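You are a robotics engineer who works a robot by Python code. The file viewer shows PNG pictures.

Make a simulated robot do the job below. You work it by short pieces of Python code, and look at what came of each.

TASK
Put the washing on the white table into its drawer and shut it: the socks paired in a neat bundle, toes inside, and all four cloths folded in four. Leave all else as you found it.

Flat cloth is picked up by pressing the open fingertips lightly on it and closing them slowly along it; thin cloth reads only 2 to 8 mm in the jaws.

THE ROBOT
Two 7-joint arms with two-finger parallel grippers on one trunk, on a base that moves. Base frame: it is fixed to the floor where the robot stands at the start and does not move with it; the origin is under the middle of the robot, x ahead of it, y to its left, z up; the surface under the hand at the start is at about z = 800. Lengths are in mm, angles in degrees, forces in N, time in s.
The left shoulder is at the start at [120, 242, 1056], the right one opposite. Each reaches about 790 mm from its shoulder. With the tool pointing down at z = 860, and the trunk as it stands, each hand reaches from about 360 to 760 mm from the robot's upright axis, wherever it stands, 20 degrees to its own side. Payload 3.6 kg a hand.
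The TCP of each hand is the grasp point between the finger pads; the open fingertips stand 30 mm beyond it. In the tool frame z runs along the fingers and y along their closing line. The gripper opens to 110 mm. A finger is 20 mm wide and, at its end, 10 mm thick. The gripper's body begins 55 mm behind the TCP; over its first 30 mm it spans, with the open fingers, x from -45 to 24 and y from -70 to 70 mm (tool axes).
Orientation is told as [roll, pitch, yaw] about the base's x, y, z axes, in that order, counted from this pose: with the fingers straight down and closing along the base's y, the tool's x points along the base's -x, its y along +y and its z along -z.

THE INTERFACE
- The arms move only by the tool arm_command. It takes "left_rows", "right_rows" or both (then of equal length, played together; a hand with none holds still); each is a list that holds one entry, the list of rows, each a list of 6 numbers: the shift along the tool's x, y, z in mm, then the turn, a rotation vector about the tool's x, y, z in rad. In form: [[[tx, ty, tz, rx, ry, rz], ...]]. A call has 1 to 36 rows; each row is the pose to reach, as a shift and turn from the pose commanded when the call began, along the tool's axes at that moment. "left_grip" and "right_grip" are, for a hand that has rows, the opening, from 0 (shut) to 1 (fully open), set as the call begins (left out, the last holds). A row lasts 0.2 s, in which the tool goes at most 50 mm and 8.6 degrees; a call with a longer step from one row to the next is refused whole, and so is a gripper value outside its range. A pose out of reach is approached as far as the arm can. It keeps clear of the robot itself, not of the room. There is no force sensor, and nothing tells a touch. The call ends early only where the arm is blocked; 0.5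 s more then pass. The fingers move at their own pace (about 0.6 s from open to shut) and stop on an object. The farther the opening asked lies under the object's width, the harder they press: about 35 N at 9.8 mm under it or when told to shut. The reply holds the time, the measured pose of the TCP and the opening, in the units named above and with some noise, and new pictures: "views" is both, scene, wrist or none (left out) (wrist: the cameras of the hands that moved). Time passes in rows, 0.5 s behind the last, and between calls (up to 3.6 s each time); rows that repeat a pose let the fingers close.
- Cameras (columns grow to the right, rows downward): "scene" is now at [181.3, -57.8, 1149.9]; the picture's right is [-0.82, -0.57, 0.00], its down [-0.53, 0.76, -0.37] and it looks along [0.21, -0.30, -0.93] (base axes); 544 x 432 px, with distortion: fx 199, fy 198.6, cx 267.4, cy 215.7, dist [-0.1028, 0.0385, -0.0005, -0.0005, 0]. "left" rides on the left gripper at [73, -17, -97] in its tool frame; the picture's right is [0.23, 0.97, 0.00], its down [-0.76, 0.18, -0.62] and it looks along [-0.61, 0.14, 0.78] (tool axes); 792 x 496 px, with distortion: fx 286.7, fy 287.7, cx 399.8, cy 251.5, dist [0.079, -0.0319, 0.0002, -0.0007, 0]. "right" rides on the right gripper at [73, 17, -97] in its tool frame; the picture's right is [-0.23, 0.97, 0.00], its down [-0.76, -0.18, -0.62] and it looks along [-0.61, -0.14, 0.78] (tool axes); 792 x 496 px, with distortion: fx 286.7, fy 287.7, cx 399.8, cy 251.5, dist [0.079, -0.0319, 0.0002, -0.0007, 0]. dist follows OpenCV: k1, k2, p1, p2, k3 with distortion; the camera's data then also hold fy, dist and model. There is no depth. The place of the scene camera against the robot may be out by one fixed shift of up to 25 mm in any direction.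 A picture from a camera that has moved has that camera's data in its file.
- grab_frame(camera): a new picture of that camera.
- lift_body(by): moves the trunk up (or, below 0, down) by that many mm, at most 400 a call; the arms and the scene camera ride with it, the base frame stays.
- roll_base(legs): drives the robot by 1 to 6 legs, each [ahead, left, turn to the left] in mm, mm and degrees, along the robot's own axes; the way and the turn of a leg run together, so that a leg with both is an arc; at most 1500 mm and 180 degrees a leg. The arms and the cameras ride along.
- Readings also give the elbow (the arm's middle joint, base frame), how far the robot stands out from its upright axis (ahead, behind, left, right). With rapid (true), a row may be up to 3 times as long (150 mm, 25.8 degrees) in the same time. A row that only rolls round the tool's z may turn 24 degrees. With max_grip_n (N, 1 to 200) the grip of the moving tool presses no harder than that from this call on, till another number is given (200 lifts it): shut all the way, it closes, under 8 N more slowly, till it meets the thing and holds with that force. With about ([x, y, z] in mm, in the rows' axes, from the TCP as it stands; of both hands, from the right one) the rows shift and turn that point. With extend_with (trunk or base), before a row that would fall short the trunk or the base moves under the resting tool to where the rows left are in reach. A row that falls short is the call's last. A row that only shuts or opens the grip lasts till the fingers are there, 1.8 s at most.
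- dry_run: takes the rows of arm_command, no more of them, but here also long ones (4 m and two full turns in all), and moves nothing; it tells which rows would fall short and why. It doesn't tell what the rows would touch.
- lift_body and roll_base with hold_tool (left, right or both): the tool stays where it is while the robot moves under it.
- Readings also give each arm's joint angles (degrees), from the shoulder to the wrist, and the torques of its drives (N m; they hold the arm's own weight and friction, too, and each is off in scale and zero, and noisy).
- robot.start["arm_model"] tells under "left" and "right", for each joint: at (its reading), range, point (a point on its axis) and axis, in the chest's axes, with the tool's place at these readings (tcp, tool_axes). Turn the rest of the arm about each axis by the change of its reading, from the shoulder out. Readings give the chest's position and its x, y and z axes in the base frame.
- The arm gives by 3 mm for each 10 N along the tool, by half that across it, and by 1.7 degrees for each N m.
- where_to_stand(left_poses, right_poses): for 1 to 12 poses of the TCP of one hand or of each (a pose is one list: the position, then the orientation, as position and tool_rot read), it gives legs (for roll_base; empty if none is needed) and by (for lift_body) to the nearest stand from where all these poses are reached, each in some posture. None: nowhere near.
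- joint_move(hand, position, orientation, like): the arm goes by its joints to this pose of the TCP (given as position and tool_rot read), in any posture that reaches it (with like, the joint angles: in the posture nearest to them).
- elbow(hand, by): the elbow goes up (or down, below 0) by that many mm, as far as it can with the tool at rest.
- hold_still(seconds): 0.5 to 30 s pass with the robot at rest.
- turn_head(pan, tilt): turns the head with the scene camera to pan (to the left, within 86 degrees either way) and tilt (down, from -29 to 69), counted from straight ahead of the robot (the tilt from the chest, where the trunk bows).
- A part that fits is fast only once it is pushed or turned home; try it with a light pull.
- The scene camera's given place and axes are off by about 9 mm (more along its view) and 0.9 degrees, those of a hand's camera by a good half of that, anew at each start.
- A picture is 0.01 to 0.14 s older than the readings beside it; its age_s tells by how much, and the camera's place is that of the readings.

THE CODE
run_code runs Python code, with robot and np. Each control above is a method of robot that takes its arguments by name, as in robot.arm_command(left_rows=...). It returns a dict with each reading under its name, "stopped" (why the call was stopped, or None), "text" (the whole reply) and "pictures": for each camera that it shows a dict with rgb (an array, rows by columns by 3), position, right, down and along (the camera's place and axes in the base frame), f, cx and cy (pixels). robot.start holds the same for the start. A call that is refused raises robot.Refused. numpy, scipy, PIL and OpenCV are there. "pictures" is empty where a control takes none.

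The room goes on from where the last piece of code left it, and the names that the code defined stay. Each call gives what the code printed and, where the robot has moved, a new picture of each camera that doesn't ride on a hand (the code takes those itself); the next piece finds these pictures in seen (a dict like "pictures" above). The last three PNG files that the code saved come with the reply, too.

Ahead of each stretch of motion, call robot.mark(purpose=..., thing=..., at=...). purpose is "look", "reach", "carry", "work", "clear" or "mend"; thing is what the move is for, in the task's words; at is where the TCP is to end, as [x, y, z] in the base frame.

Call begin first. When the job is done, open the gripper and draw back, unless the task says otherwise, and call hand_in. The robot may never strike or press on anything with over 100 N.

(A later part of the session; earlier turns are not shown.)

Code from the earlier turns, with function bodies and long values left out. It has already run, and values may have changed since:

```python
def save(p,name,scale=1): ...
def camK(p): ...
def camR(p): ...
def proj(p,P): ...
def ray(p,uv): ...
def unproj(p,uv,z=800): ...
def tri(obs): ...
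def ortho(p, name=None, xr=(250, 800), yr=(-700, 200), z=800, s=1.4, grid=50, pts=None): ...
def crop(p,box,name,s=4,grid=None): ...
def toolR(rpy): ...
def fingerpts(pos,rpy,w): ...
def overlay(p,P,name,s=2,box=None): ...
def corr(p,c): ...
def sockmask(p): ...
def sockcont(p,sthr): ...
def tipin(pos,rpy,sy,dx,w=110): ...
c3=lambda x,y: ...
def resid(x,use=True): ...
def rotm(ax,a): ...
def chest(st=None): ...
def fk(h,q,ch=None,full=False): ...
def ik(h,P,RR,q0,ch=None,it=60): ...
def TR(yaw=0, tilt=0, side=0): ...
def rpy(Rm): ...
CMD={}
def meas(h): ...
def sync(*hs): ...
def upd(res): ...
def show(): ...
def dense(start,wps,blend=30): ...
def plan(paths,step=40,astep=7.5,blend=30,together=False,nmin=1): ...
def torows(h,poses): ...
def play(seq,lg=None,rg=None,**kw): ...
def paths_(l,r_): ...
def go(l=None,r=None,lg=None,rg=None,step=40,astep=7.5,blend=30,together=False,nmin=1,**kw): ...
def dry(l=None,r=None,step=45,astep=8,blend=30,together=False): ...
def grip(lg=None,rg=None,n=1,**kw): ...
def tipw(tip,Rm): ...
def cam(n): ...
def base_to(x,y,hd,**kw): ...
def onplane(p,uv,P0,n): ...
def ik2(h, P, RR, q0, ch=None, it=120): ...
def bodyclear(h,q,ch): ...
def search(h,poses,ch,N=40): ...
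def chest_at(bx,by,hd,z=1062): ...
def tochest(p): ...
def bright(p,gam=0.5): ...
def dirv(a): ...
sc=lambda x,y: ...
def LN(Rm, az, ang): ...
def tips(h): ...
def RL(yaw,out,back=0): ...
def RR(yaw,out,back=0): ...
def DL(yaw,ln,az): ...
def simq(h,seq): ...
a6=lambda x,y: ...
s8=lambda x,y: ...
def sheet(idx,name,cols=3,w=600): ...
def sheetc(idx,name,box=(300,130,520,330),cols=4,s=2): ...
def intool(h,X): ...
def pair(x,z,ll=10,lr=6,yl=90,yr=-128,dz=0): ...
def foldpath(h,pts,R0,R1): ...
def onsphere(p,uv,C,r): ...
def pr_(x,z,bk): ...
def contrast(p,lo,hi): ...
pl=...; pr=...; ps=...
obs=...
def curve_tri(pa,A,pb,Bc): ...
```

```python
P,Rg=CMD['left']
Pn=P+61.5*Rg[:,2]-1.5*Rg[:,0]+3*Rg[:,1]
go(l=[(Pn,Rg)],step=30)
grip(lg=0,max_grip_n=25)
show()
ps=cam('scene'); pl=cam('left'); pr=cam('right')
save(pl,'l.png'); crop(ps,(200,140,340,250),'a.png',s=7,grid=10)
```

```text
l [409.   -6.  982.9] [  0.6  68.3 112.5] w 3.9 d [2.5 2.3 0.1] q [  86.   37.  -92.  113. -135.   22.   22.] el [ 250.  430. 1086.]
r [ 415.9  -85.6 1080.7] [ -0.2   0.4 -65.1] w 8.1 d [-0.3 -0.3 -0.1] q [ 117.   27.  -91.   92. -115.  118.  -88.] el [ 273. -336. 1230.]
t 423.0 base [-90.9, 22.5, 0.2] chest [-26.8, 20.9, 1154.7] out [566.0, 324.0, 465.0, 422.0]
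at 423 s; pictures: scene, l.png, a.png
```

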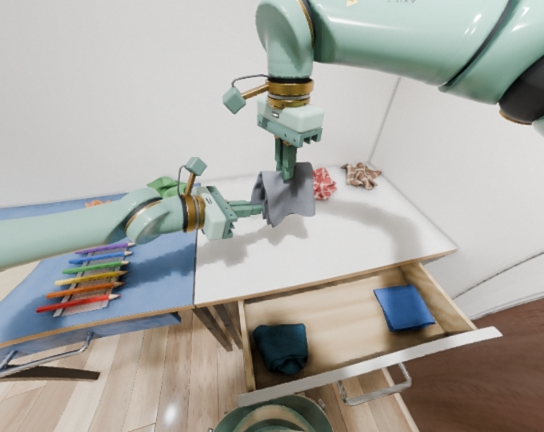

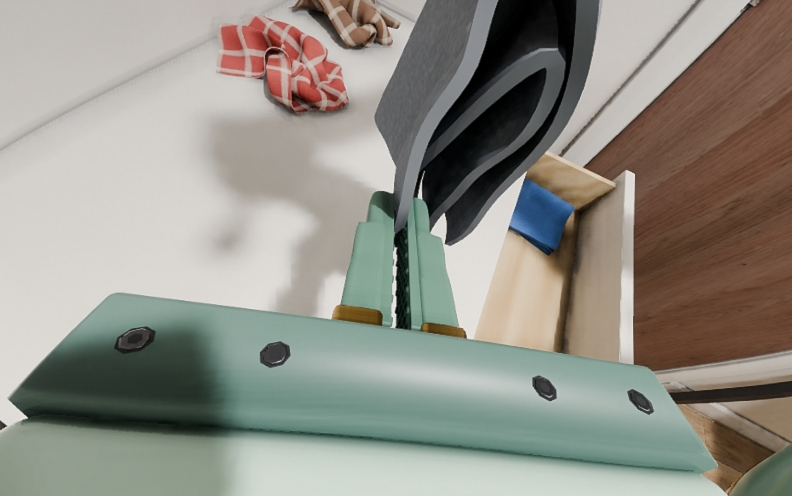

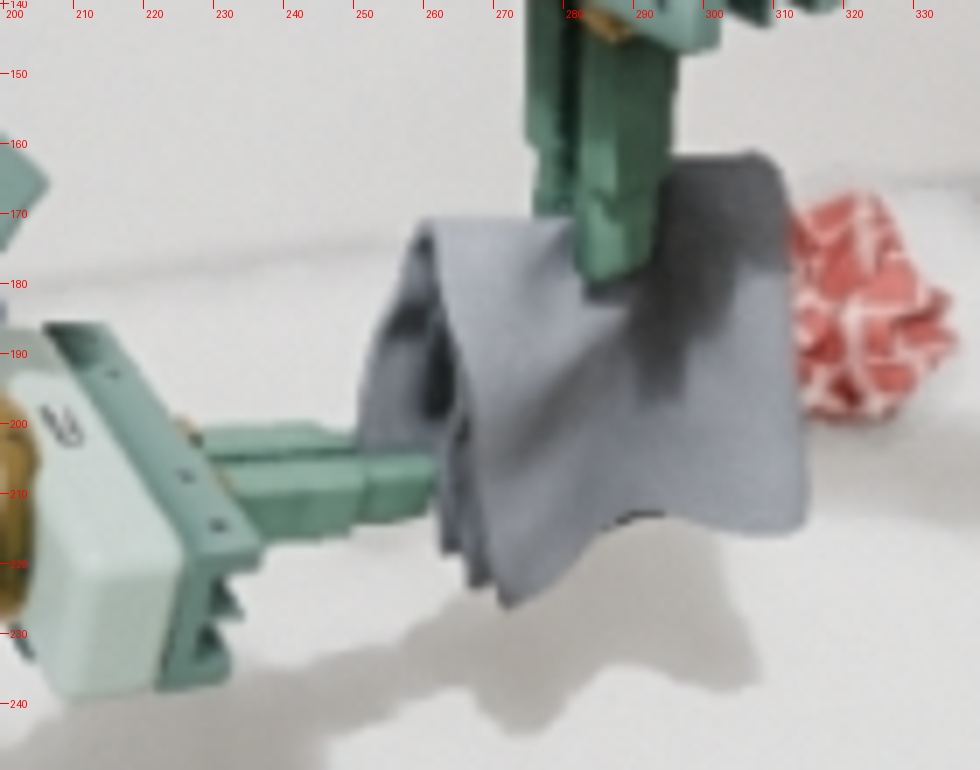

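```python
Rr=CMD['right'][1]
l1=[tipw((408,20,1130),DL(112,42,112))]
r1=[tipw((420,-92,1135),Rr)]
t=dry(l=l1,r=r1)
if 'every row' in t:
    robot.mark(purpose='mend',thing='grey cloth',at=[float(v) for v in l1[0][0]])
    go(l=l1,r=r1,max_grip_n=25)
    grip(rg=36,max_grip_n=25)
    l2=[tipw((400,55,1165),DL(100,10,100))]
    r2=[tipw((415,-150,1110),DL(-80,25,-100)),tipw((392,-150,1020),DL(-100,68,-100))]
    t=dry(l=l2,r=r2)
    if 'every row' in t:
        go(l=l2,r=r2)
    show()
    ps=cam('scene'); pl=cam('left'); pr=cam('right')
    save(pl,'l.png'); save(pr,'r.png')
```

```text
5 rows: every row is in reach
11 rows: every row is in reach
l [ 402.    62.4 1194.4] [  0.5  10.3 100.3] w 2.9 d [ 2.9  2.3 -0.1] q [ 140.   17. -104.   80.  -82.  103.  -52.] el [ 234.  330. 1340.]
r [ 387.  -177.9 1031. ] [  0.5  67.8 -99.6] w 36.2 d [-0.2 -0.5 -0.2] q [ 61.  69. -52. 112. -63.  58. -77.] el [ 110. -505. 1083.]
t 428.9 base [-90.9, 22.5, 0.2] chest [-26.9, 20.8, 1154.5] out [551.0, 324.0, 378.0, 599.0]
at 429 s; pictures: scene, l.png, r.png
```

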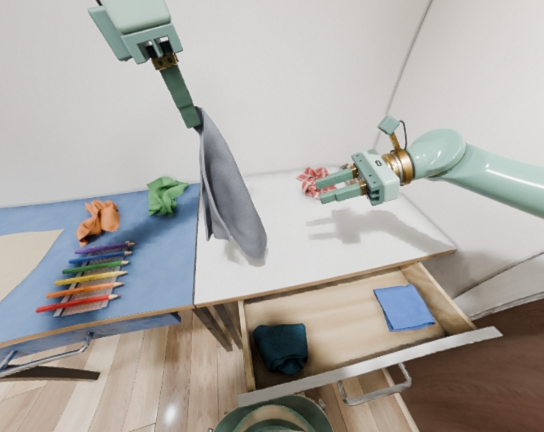

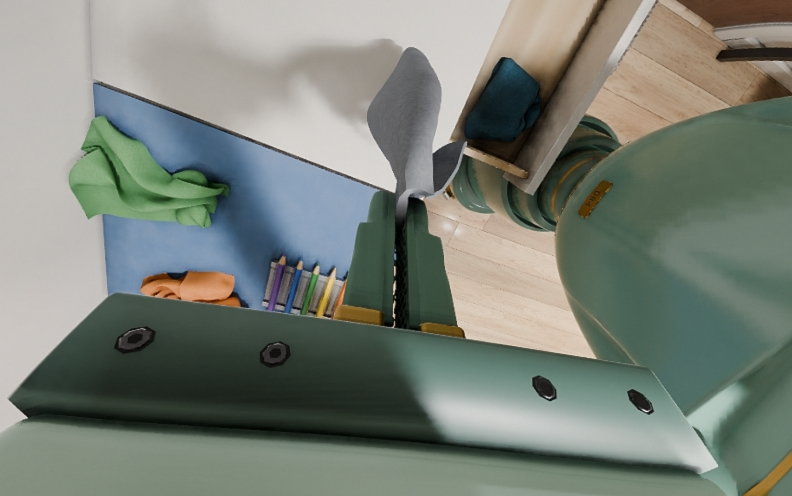

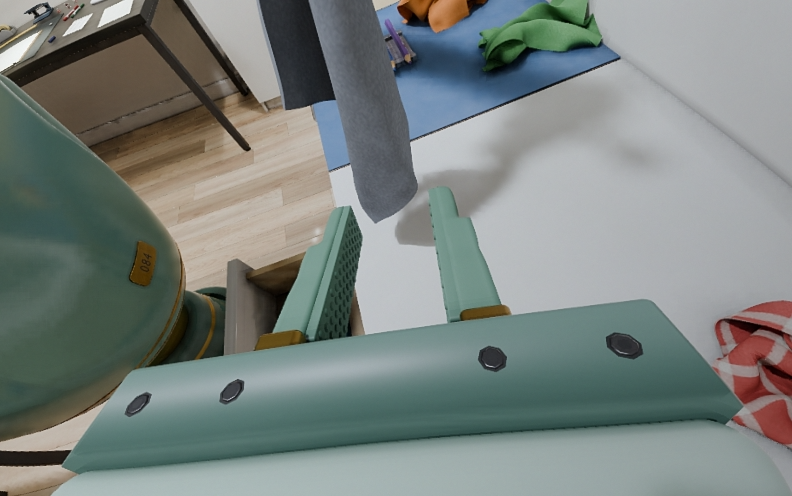

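```python
ps=cam('scene'); pl=cam('left'); pr=cam('right')
crop(ps,(160,90,320,290),'a.png',s=5,grid=10)
crop(bright(pl,0.8),(330,20,520,260),'b.png',s=4,grid=20)
crop(bright(pr,0.7),(220,0,470,260),'c.png',s=3.6,grid=20)
```

```text
at 433 s; pictures: a.png, b.png, c.png
```

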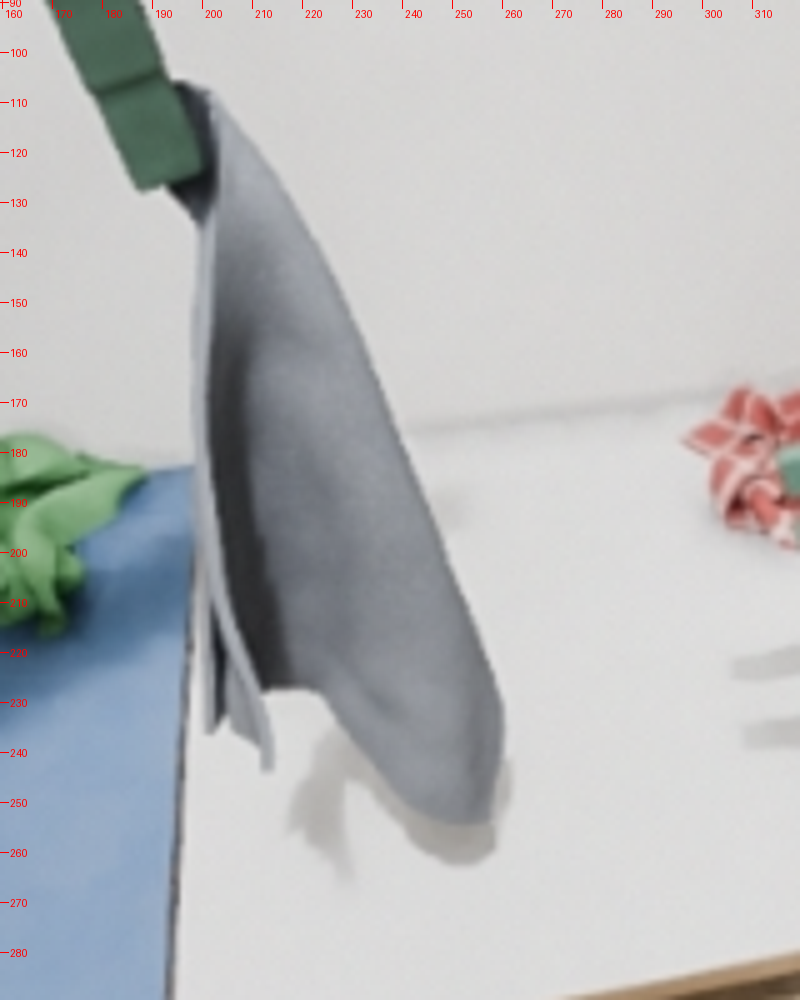

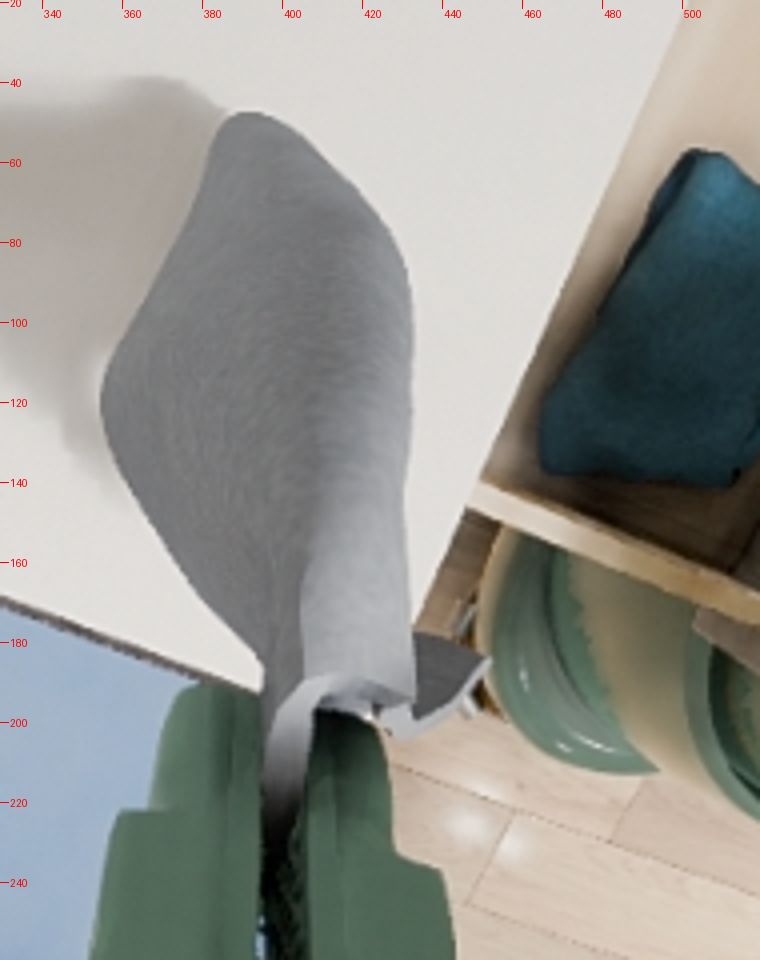

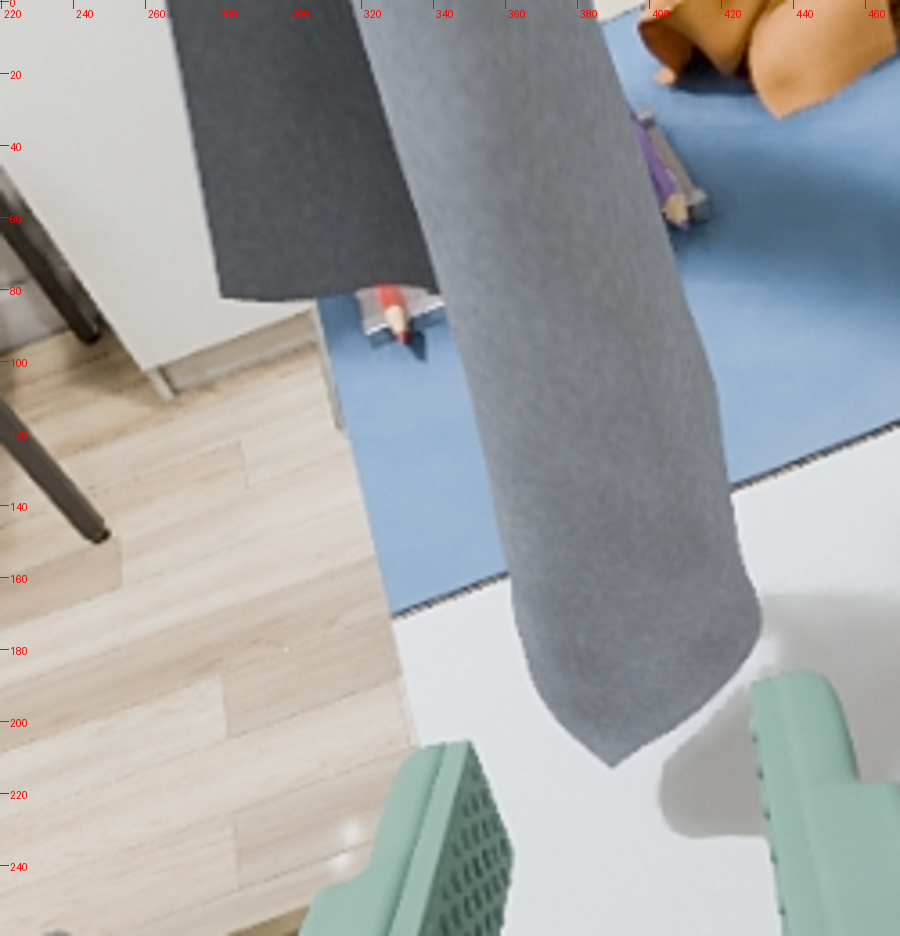

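```python
C1,e=tri([(ps,(213,243)),(pl,(452,184)),(pr,(281,82))]);print('C1',C1,e)
C2,e=tri([(ps,(201.5,236)),(pl,(448,198))]);print('C2',C2,e)
print('tip',tri([(ps,(252,254)),(pr,(389,212))]))
for X,e,b in curve_tri(pr,[(281,82),(300,83),(320,80),(338,80)],pl,[(452,184),(443,179),(433,178),(420,178)]): print(X,round(e,1),b.round())
for X,e,b in curve_tri(pr,[(279,60),(274,30),(267,2)],ps,[(213,243),(210,230),(204,214),(201,200),(200,170)]): print(X,round(e,1),b.round())
print(tips('left'))
```

```text
C1 [326.9  62.1 988.2] [4.234915027114787, 1.2253130875739833, 4.6937925153701014]
C2 [ 328.4   75.4 1002.6] [2.0650021523193334, 2.065002152319332]
tip (array([383.2,  -6.1, 847. ]), [0.28588770403555336, 0.2858877040355815])
[330.9  59.8 993.2] 0.0 [450. 183.]
[345.8  62.4 985.7] 0.0 [436. 178.]
[362.   69.9 978.7] 1.6 [420. 178.]
[370.1  69.6 975.4] 10.2 [420. 178.]
[ 338.4   62.9 1008.1] 0.1 [209. 229.]
[ 346.2   65.8 1027.3] 0.1 [206. 218.]
[ 351.3   66.5 1044.3] 0.1 [203. 209.]
[ 400.   55. 1165.]
at 433 s; pictures: none, as the robot has not moved
```

```python
for ln in (-15,-10,-5,0):
    l2=[tipw((400,50,1160),DL(170,ln,170))]
    t=dry(l=l2)
    if 'every row' in t: break
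robot.mark(purpose='work',thing='grey cloth',at=[float(v) for v in l2[0][0]])
r2=[tipw((385,-115,1020),DL(-100,68,-100))]
go(l=l2,r=r2,astep=7.5)
show()
```

```text
11 rows: every row is in reach
l [ 410.9   50.5 1189.8] [  0.2 -15.2 169.8] w 2.9 d [3.3 1.8 0.8] q [ 140.   -2. -122.   53.  -80.  132.  -13.] el [ 241.  230. 1338.]
r [ 380.9 -142.7 1031.1] [  0.5  67.8 -99.6] w 36.2 d [ 0.7 -0.3 -0.1] q [ 62.  66. -54. 116. -68.  53. -68.] el [ 126. -494. 1075.]
t 438.6 base [-90.9, 22.5, 0.2] chest [-25.8, 21.9, 1155.9] out [629.0, 324.0, 304.0, 592.0]
at 439 s; pictures: scene
```

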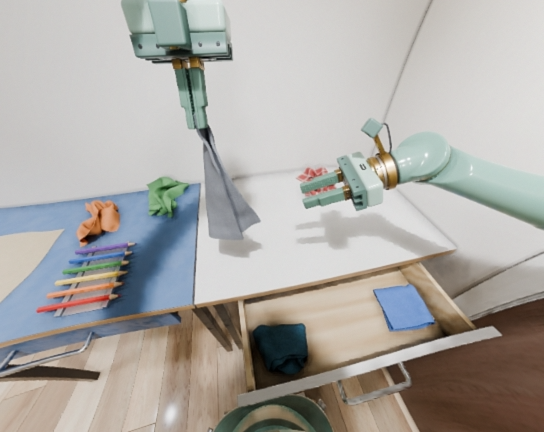

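```python
ps=cam('scene'); pl=cam('left'); pr=cam('right')
crop(ps,(160,90,320,290),'a.png',s=5,grid=10)
crop(bright(pl,0.8),(280,20,520,260),'b.png',s=4,grid=20)
crop(bright(pr,0.7),(240,0,490,260),'c.png',s=3.6,grid=20)
```

```text
at 440 s; pictures: a.png, b.png, c.png
```

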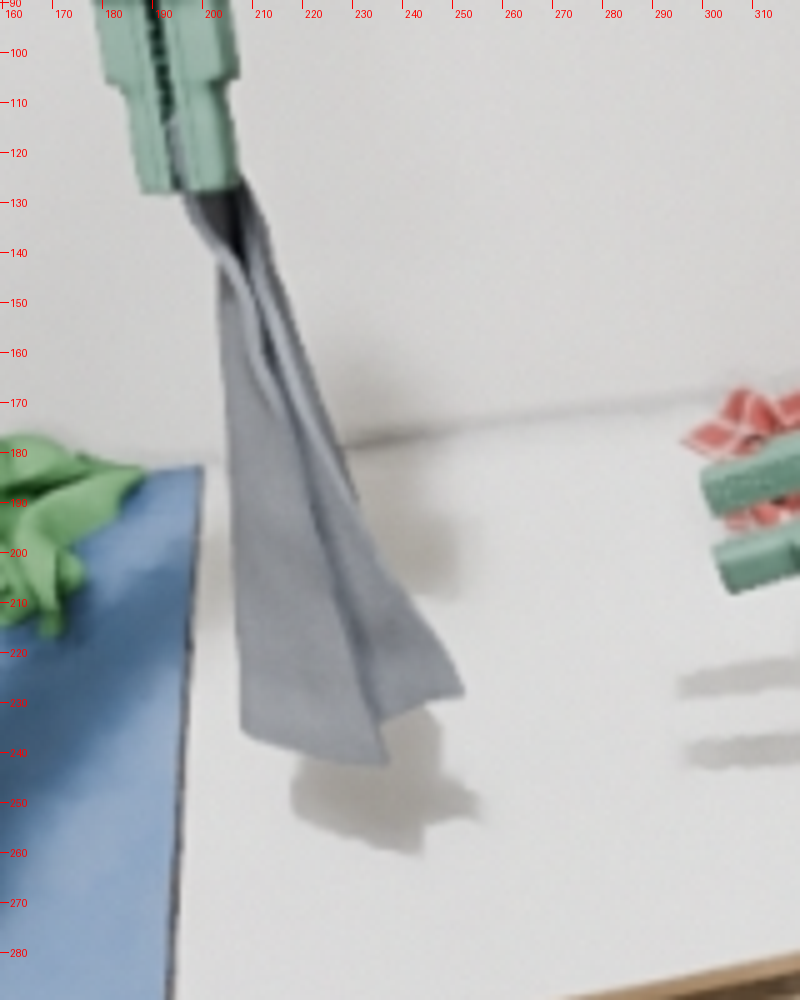

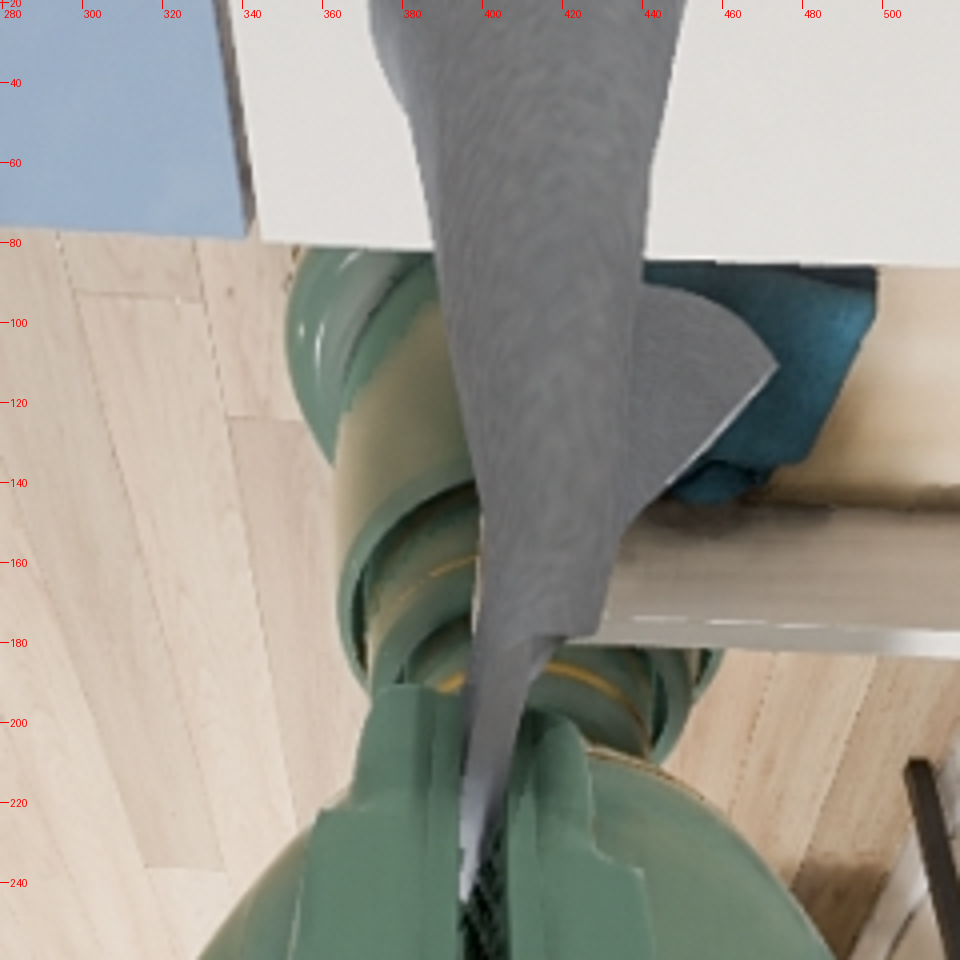

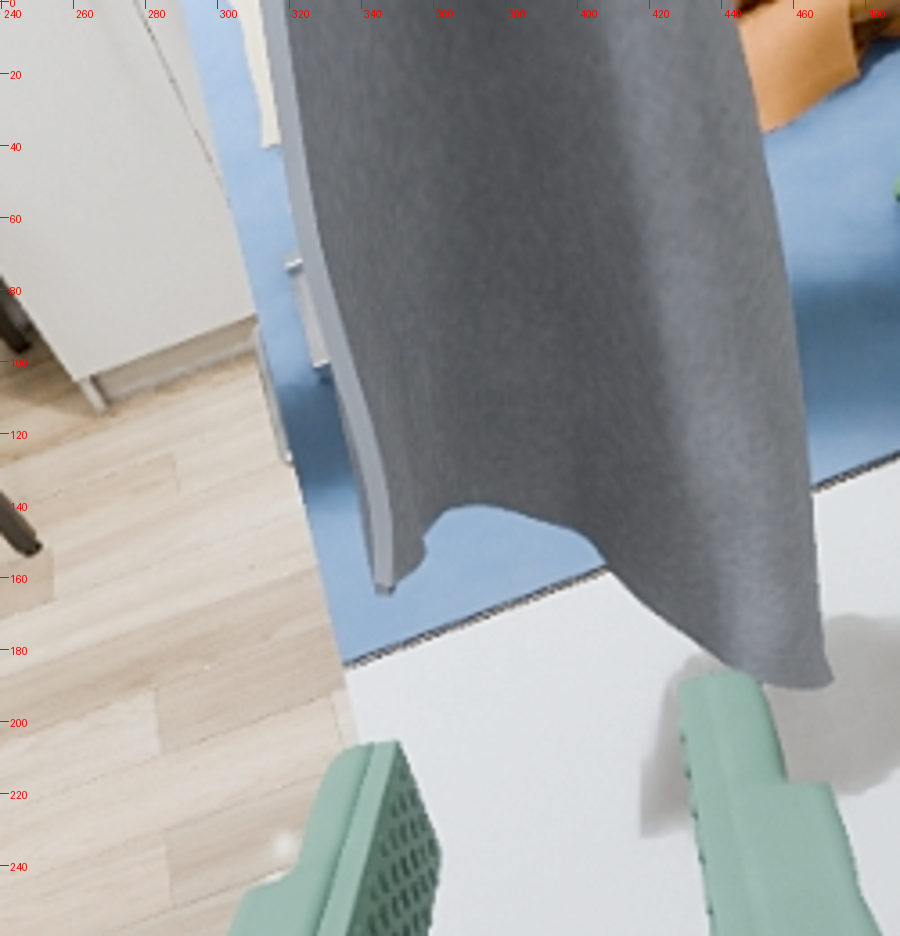

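```python
print(tri([(ps,(252,228)),(pl,(473,111)),(pr,(346,163))]))
ps=cam('scene'); pl=cam('left'); pr=cam('right')
crop(ps,(190,180,290,270),'a.png',s=8,grid=10)
crop(bright(pl,0.8),(400,60,520,180),'b.png',s=6,grid=10)
crop(bright(pr,0.7),(300,80,420,220),'c.png',s=6,grid=10)
```

```text
(array([361.1, -12.4, 973.5]), [2.2922338821199926, 1.9729786933689364, 2.1334676686457392])
at 442 s; pictures: a.png, b.png, c.png
```

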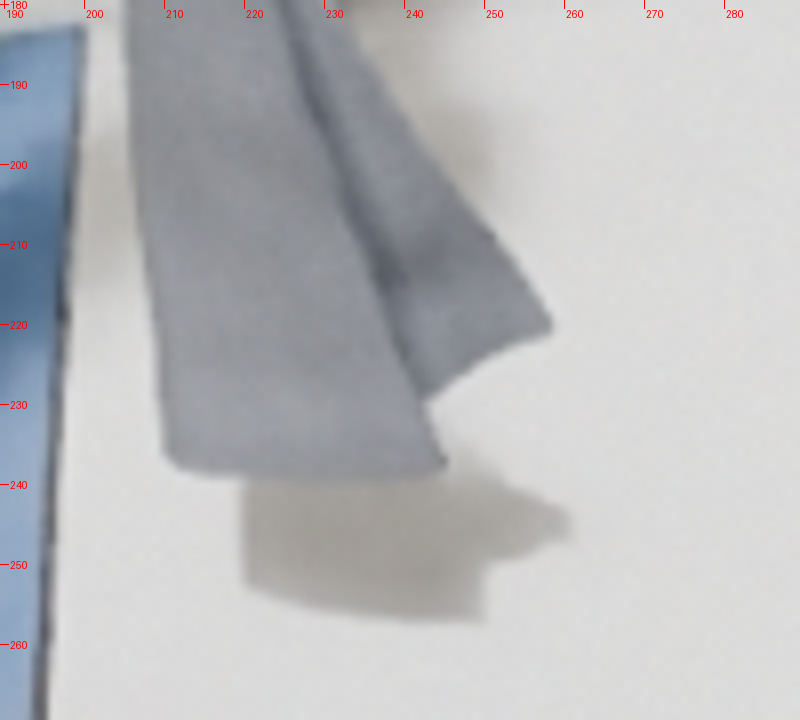

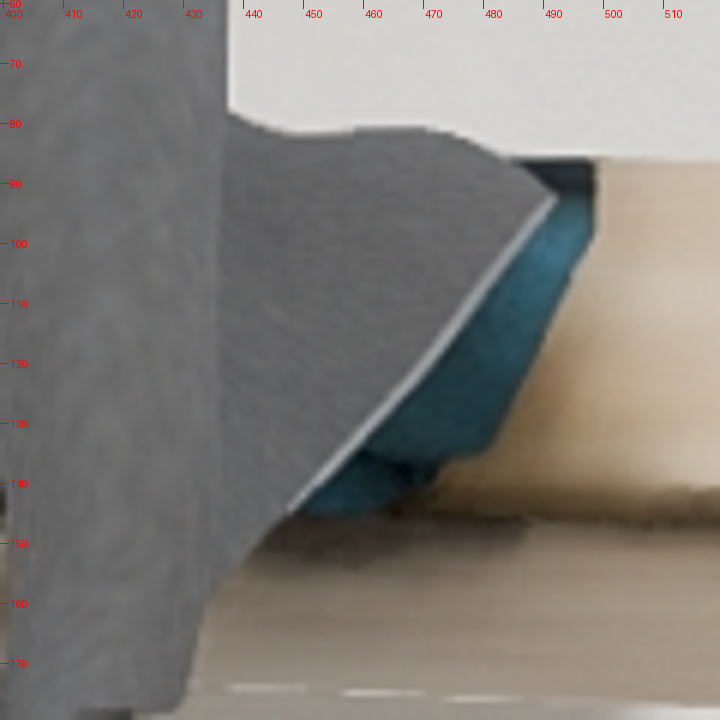

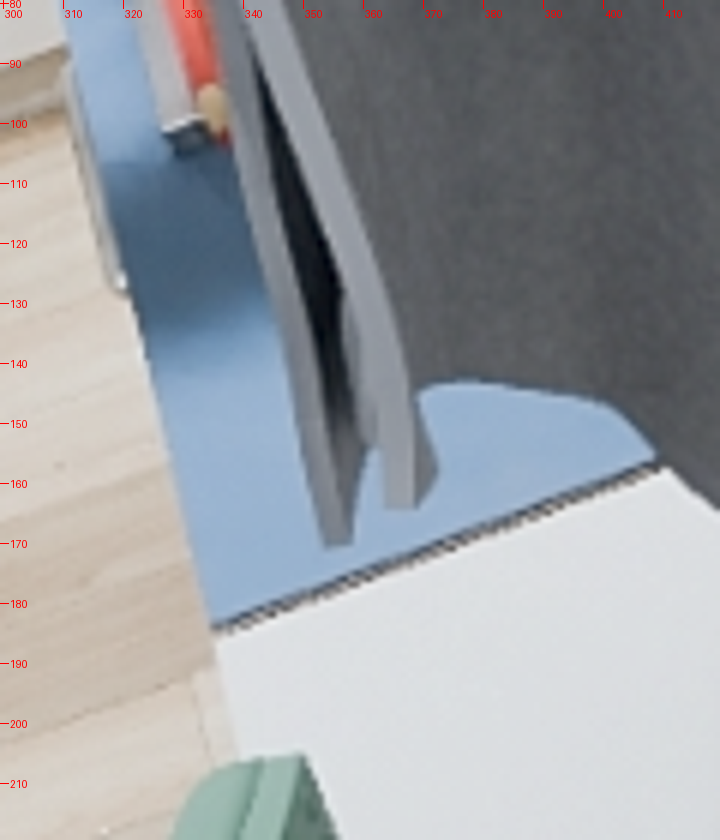

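```python
C1,e=tri([(ps,(258.5,220.5)),(pl,(492,93)),(pr,(366,164))]);print('C1',C1,e,intool('right',C1))
C2,e=tri([(ps,(245,238)),(pr,(356,170))]);print('C2',C2,e,intool('right',C2))
for X,e,b in curve_tri(pr,[(364,140),(357,115),(347,90)],ps,[(258.5,220.5),(251,209),(240,195),(233,180)]): print('C1 edge',X,round(e,1),intool('right',X))
for X,e,b in curve_tri(pr,[(351,150),(346,125),(340,100)],ps,[(245,238),(240,222),(234,205),(226,180)]): print('C2 edge',X,round(e,1),intool('right',X))
ps2=cam('scene'); pr2=cam('right'); crop(bright(pr2,0.7),(300,80,420,220),'c.png',s=6,grid=10)
```

```text
C1 [377.6 -25.9 975.8] [2.8711179830629563, 1.8177963579761862, 3.015936671147609] [ -8.4 -23.5 126.8]
C2 [362.5   6.8 944.8] [3.516204993757059, 3.5162049937570923] [-26.  -44.  165.9]
C1 edge [383.1 -17.3 993.5] 0.1 [ 11.5 -19.6 129. ]
C1 edge [ 384.5  -10.3 1008.7] 0.1 [ 28.3 -19.4 129.8]
C1 edge [ 383.8   -4.1 1023. ] 0.1 [ 43.8 -21.2 130.1]
C2 edge [368.3   8.6 968.9] 0.0 [ -2.7 -38.7 159.4]
C2 edge [372.6  11.6 989.8] 0.1 [ 18.1 -34.9 155. ]
C2 edge [ 375.5   14.4 1007.8] 0.0 [ 36.  -32.6 151.3]
at 442 s; pictures: c.png
```

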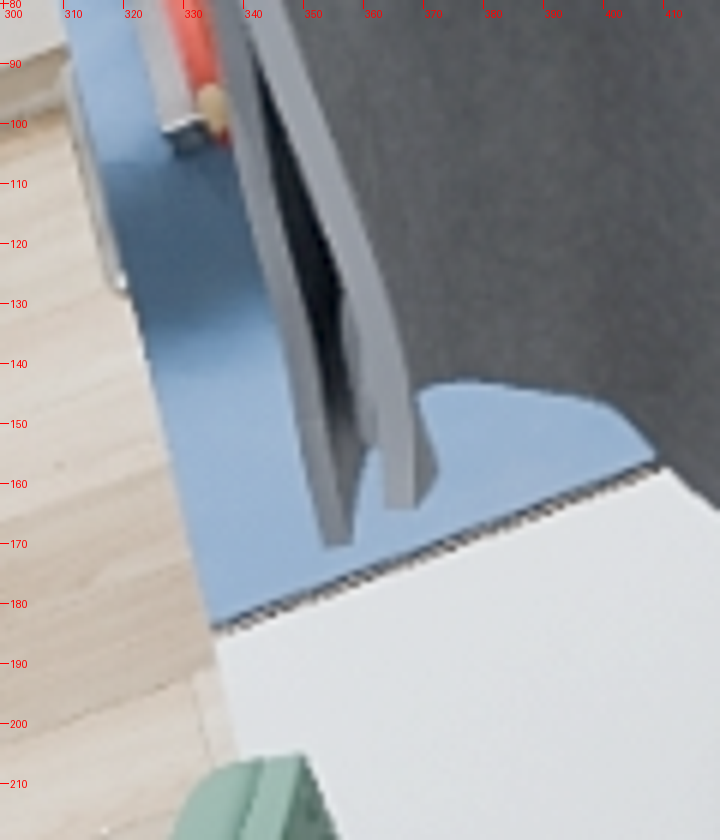

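```python
P,Rg=CMD['right']
# use the right camera's own ray for the sideways place
v=ray(pr,(366,164))[0];o=np.array(pr['position']);C1r=o+v*((C1-o)@v);print(intool('right',C1r))
T=C1r+21*Rg[:,2]+10*Rg[:,0]+1.0*Rg[:,1]
robot.mark(purpose='reach',thing='grey cloth',at=[float(v) for v in tipw(T,Rg)[0]])
go(r=[tipw(T-50*Rg[:,2],Rg),tipw(T,Rg)],step=[40,25],blend=15)
grip(rg=0,max_grip_n=25)
show()
ps=cam('scene'); pl=cam('left'); pr=cam('right')
crop(ps,(190,150,330,270),'a.png',s=6,grid=10); save(pr,'r.png')
```

```text
[ -5.6 -23.4 127.9]
l [ 411.    50.3 1189.9] [  0.3 -15.1 169.7] w 2.9 d [3.4 1.6 0.9] q [ 140.   -2. -122.   53.  -80.  132.  -13.] el [ 241.  230. 1339.]
r [377.7 -28.3 989.3] [  0.2  67.7 -99.9] w 0.5 d [-0.6  0.3 -1.3] q [ 67.  50. -66. 117. -89.  39. -44.] el [ 188. -439. 1040.]
t 448.9 base [-90.9, 22.5, 0.2] chest [-24.6, 21.7, 1153.9] out [629.0, 324.0, 304.0, 536.0]
at 449 s; pictures: scene, a.png, r.png
```

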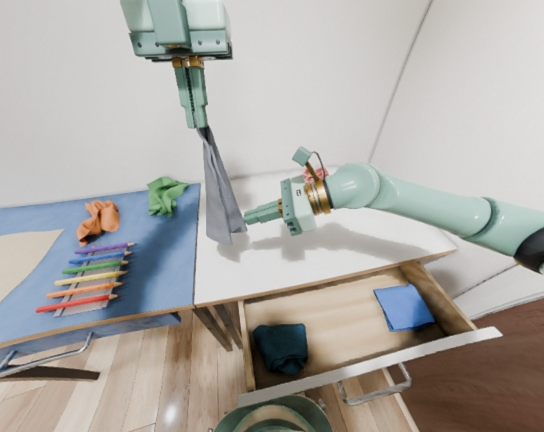

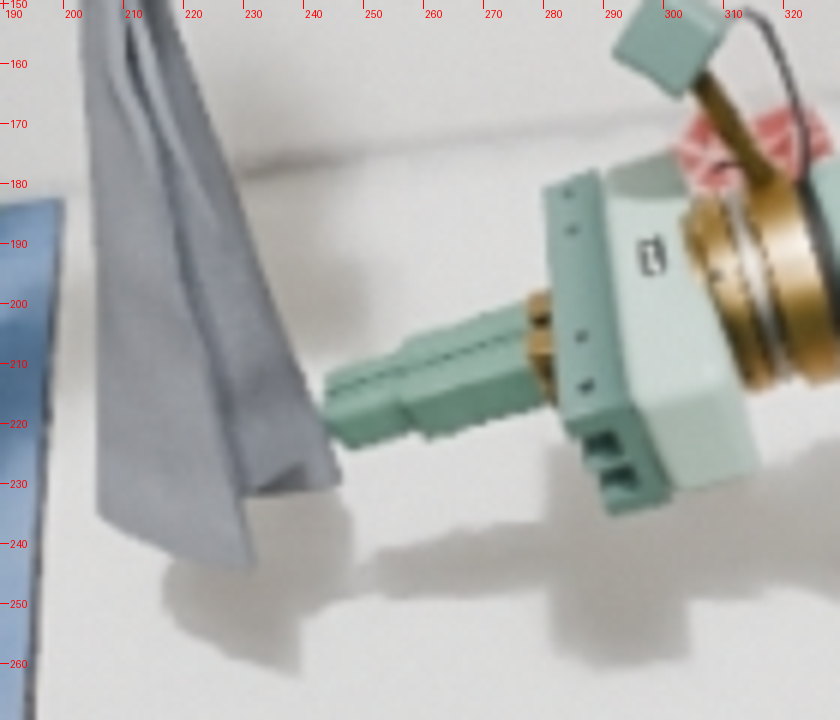

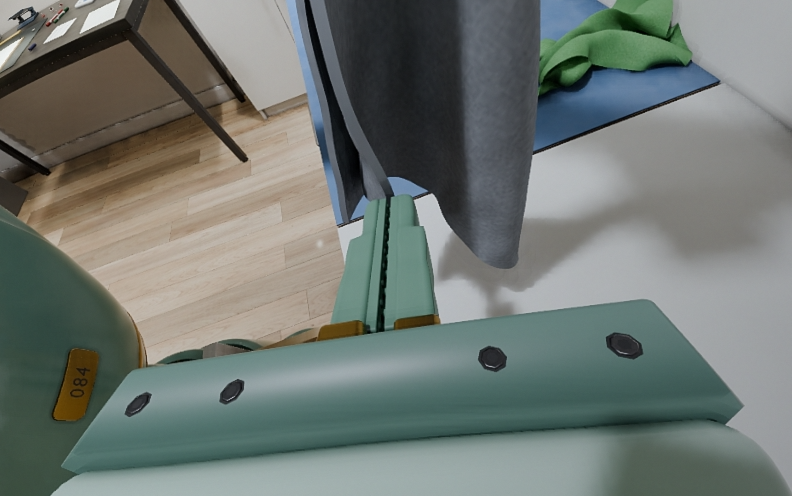

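```python
fr=[]
for k in range(8):
    fr.append(cam('scene'))
print([f.get('age_s') for f in fr])
sheetc(fr,'a.png',box=(190,170,300,270),cols=4,s=3)
pr=cam('right'); pl=cam('left'); ps=cam('scene'); crop(bright(pr,0.7),(280,80,460,260),'c.png',s=5,grid=10)
```

```text
[0.111, 0.111, 0.111, 0.111, 0.111, 0.111, 0.111, 0.111]
at 449 s; pictures: a.png, c.png
```

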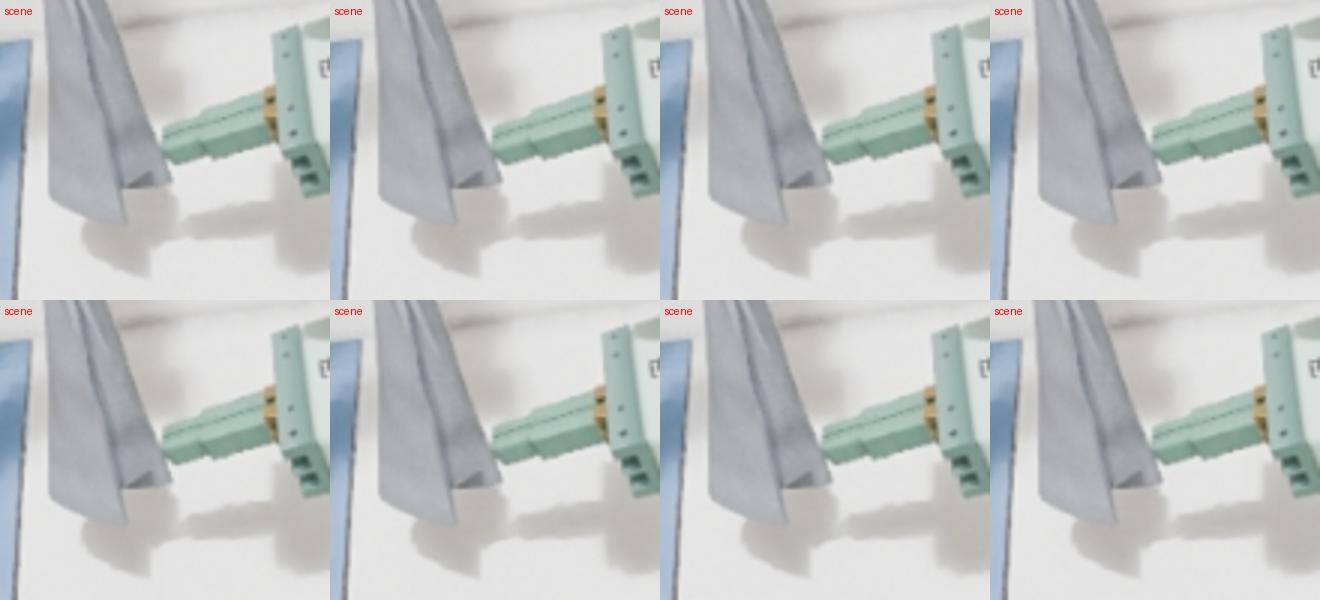

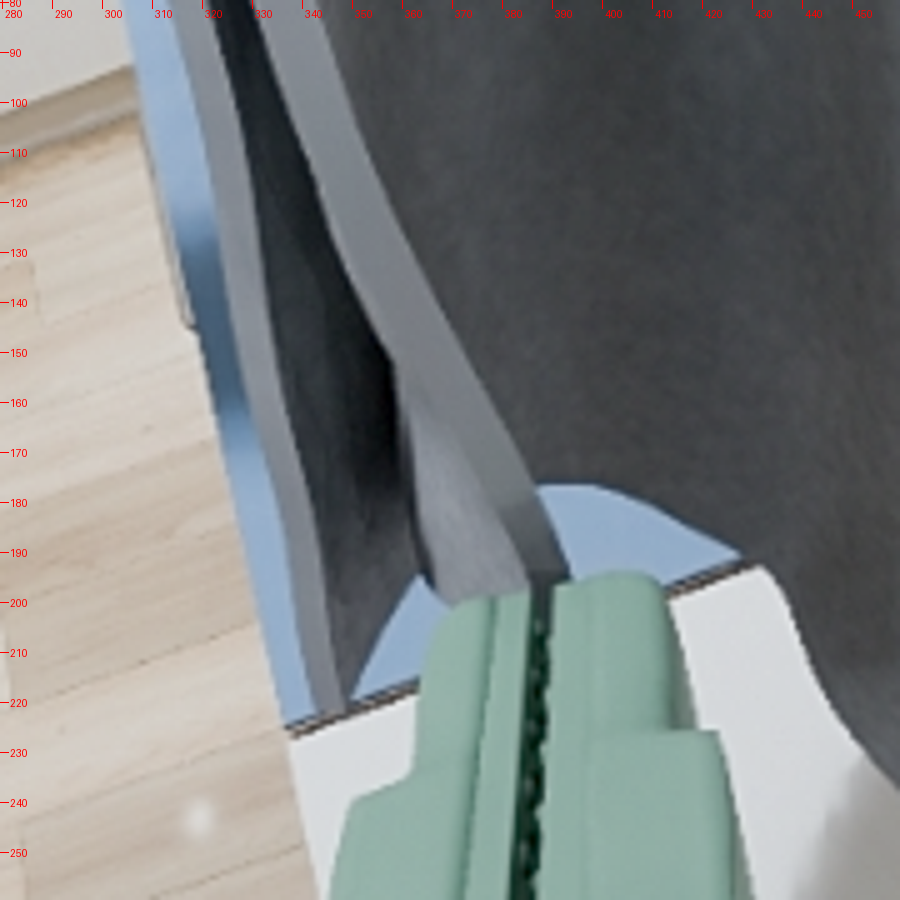

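```python
robot.mark(purpose='mend',thing='grey cloth',at=[float(v) for v in CMD['right'][0]])
grip(rg=30,max_grip_n=25)
ps0=cam('scene')
upd(robot.hold_still(seconds=0.7))
ps=cam('scene'); pl=cam('left'); pr=cam('right')
sheetc([ps0,ps],'a.png',box=(190,170,300,270),cols=2,s=6)
crop(bright(pl,0.8),(400,60,520,180),'b.png',s=6,grid=10)
crop(bright(pr,0.7),(280,80,460,260),'c.png',s=5,grid=10)
```

```text
at 451 s; pictures: scene, a.png, b.png, c.png
```

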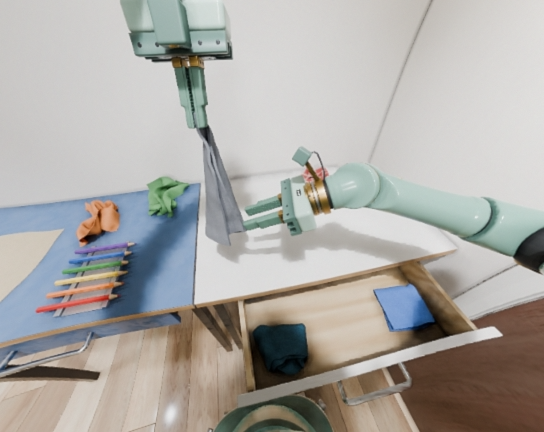

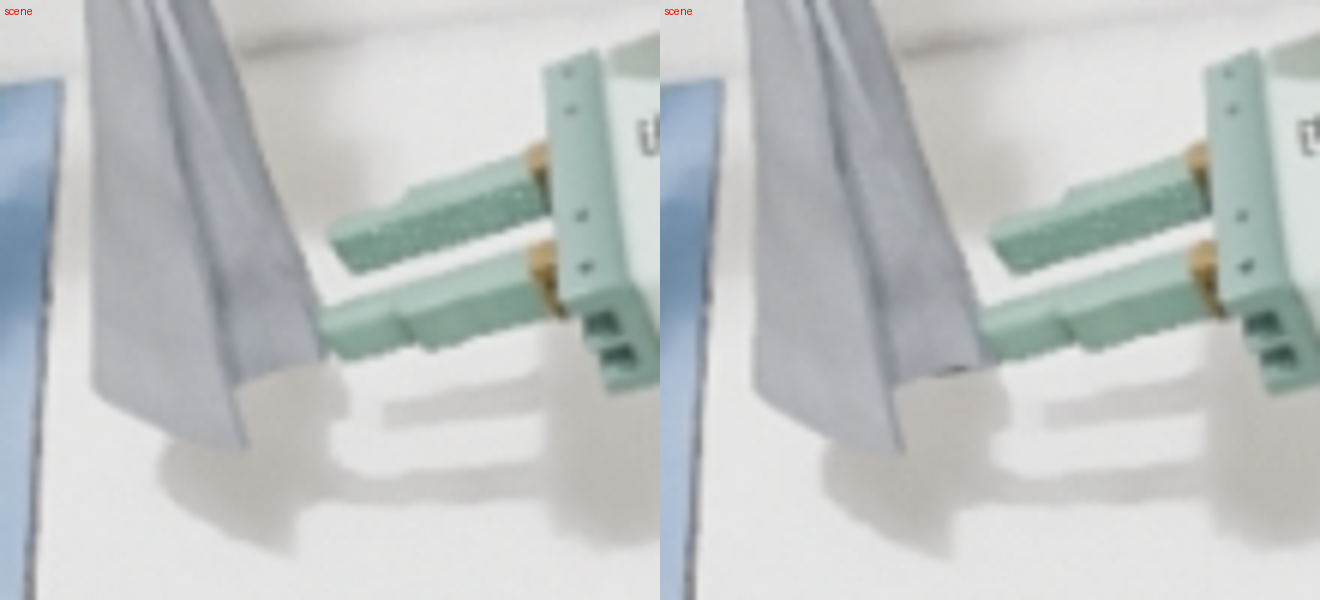

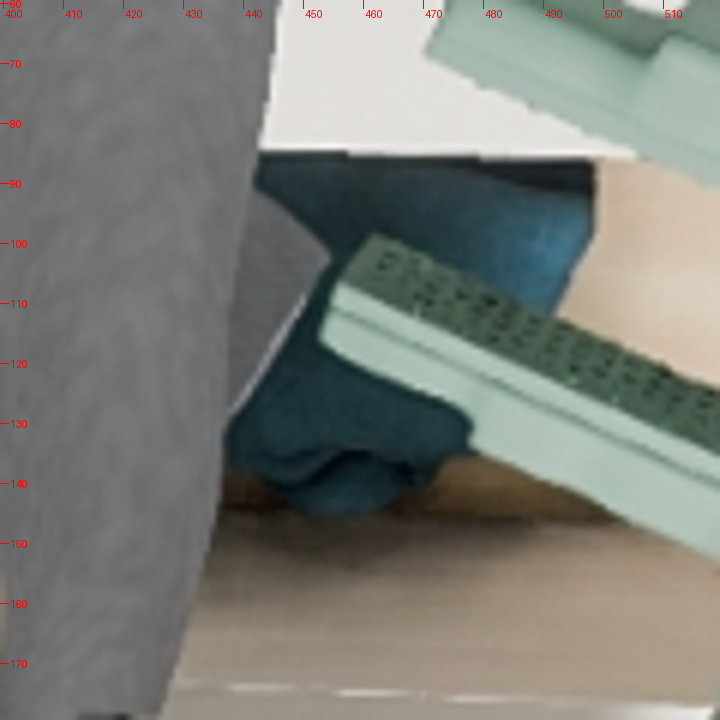

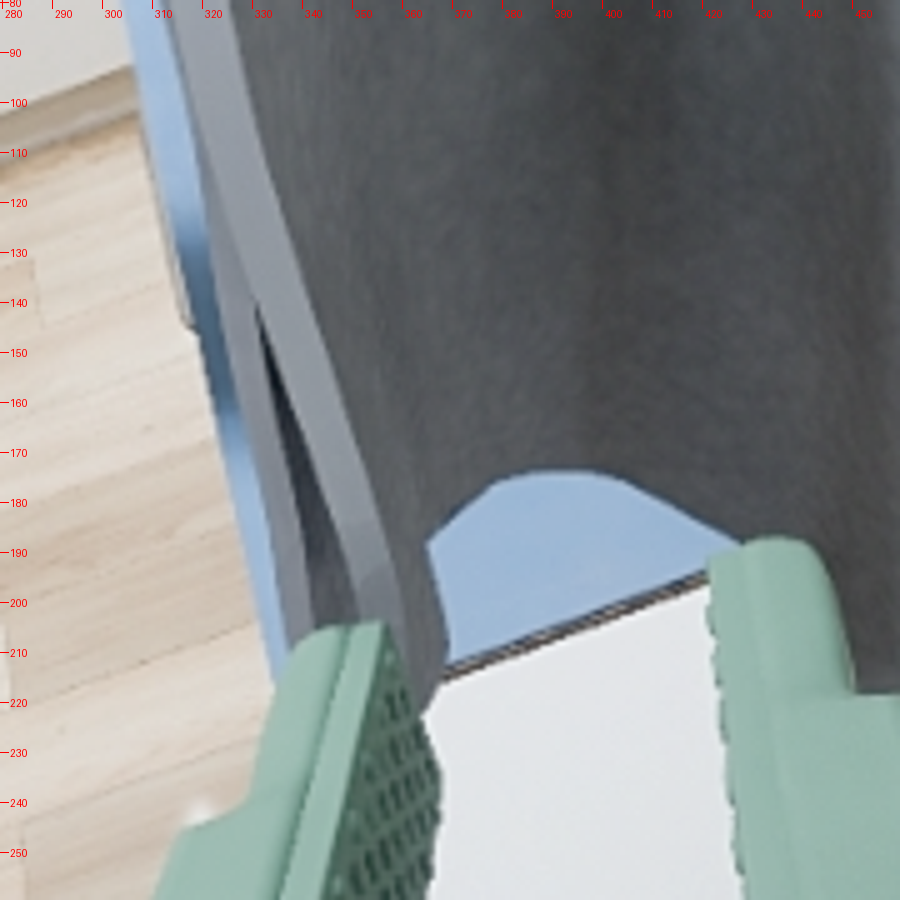

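```python
C1,e=tri([(ps,(246,231)),(pl,(455,103))]);print('C1',C1,e,intool('right',C1), proj(pr,C1[None]))
for X,e,b in curve_tri(pr,[(359,215),(354,190),(346,165),(336,135)],ps,[(246,231),(243,222),(240,212),(235,198),(230,183)]): print('C1 edge',X,round(e,1),intool('right',X))
for X,e,b in curve_tri(pr,[(339,205),(333,175),(326,145)],ps,[(230.5,245.5),(228,232),(225,218),(221,200),(217,182)]): print('C2 edge',X,round(e,1),intool('right',X))
ps2=cam('scene');pr2=cam('right');pl2=cam('left')
sheetc([ps,ps2],'a.png',box=(190,170,300,270),cols=2,s=6)
crop(bright(pr2,0.7),(280,80,460,260),'c.png',s=5,grid=10)
```

```text
C1 [361.9   1.8 962. ] [0.8364420521965658, 0.8364420521965688] [-16.1 -22.1  36. ] [[360.3 244.9]]
C1 edge [369.    4.5 982.7] 0.0 [  4.5 -15.6  31.9]
C1 edge [372.1   6.5 997.3] 0.1 [ 18.9 -12.8  28.7]
C1 edge [ 373.7    8.1 1010.2] 0.0 [ 31.6 -11.5  25.7]
C1 edge [ 375.1   10.2 1022.7] 0.0 [ 44.1 -10.5  23.1]
C2 edge [354.3  35.8 960.4] 0.0 [ -5.6 -35.5  66.5]
C2 edge [360.4  36.  983.3] 0.0 [ 16.  -29.5  59.1]
C2 edge [ 364.9   36.3 1001.3] 0.0 [ 33.2 -25.2  53.3]
at 451 s; pictures: a.png, c.png
```

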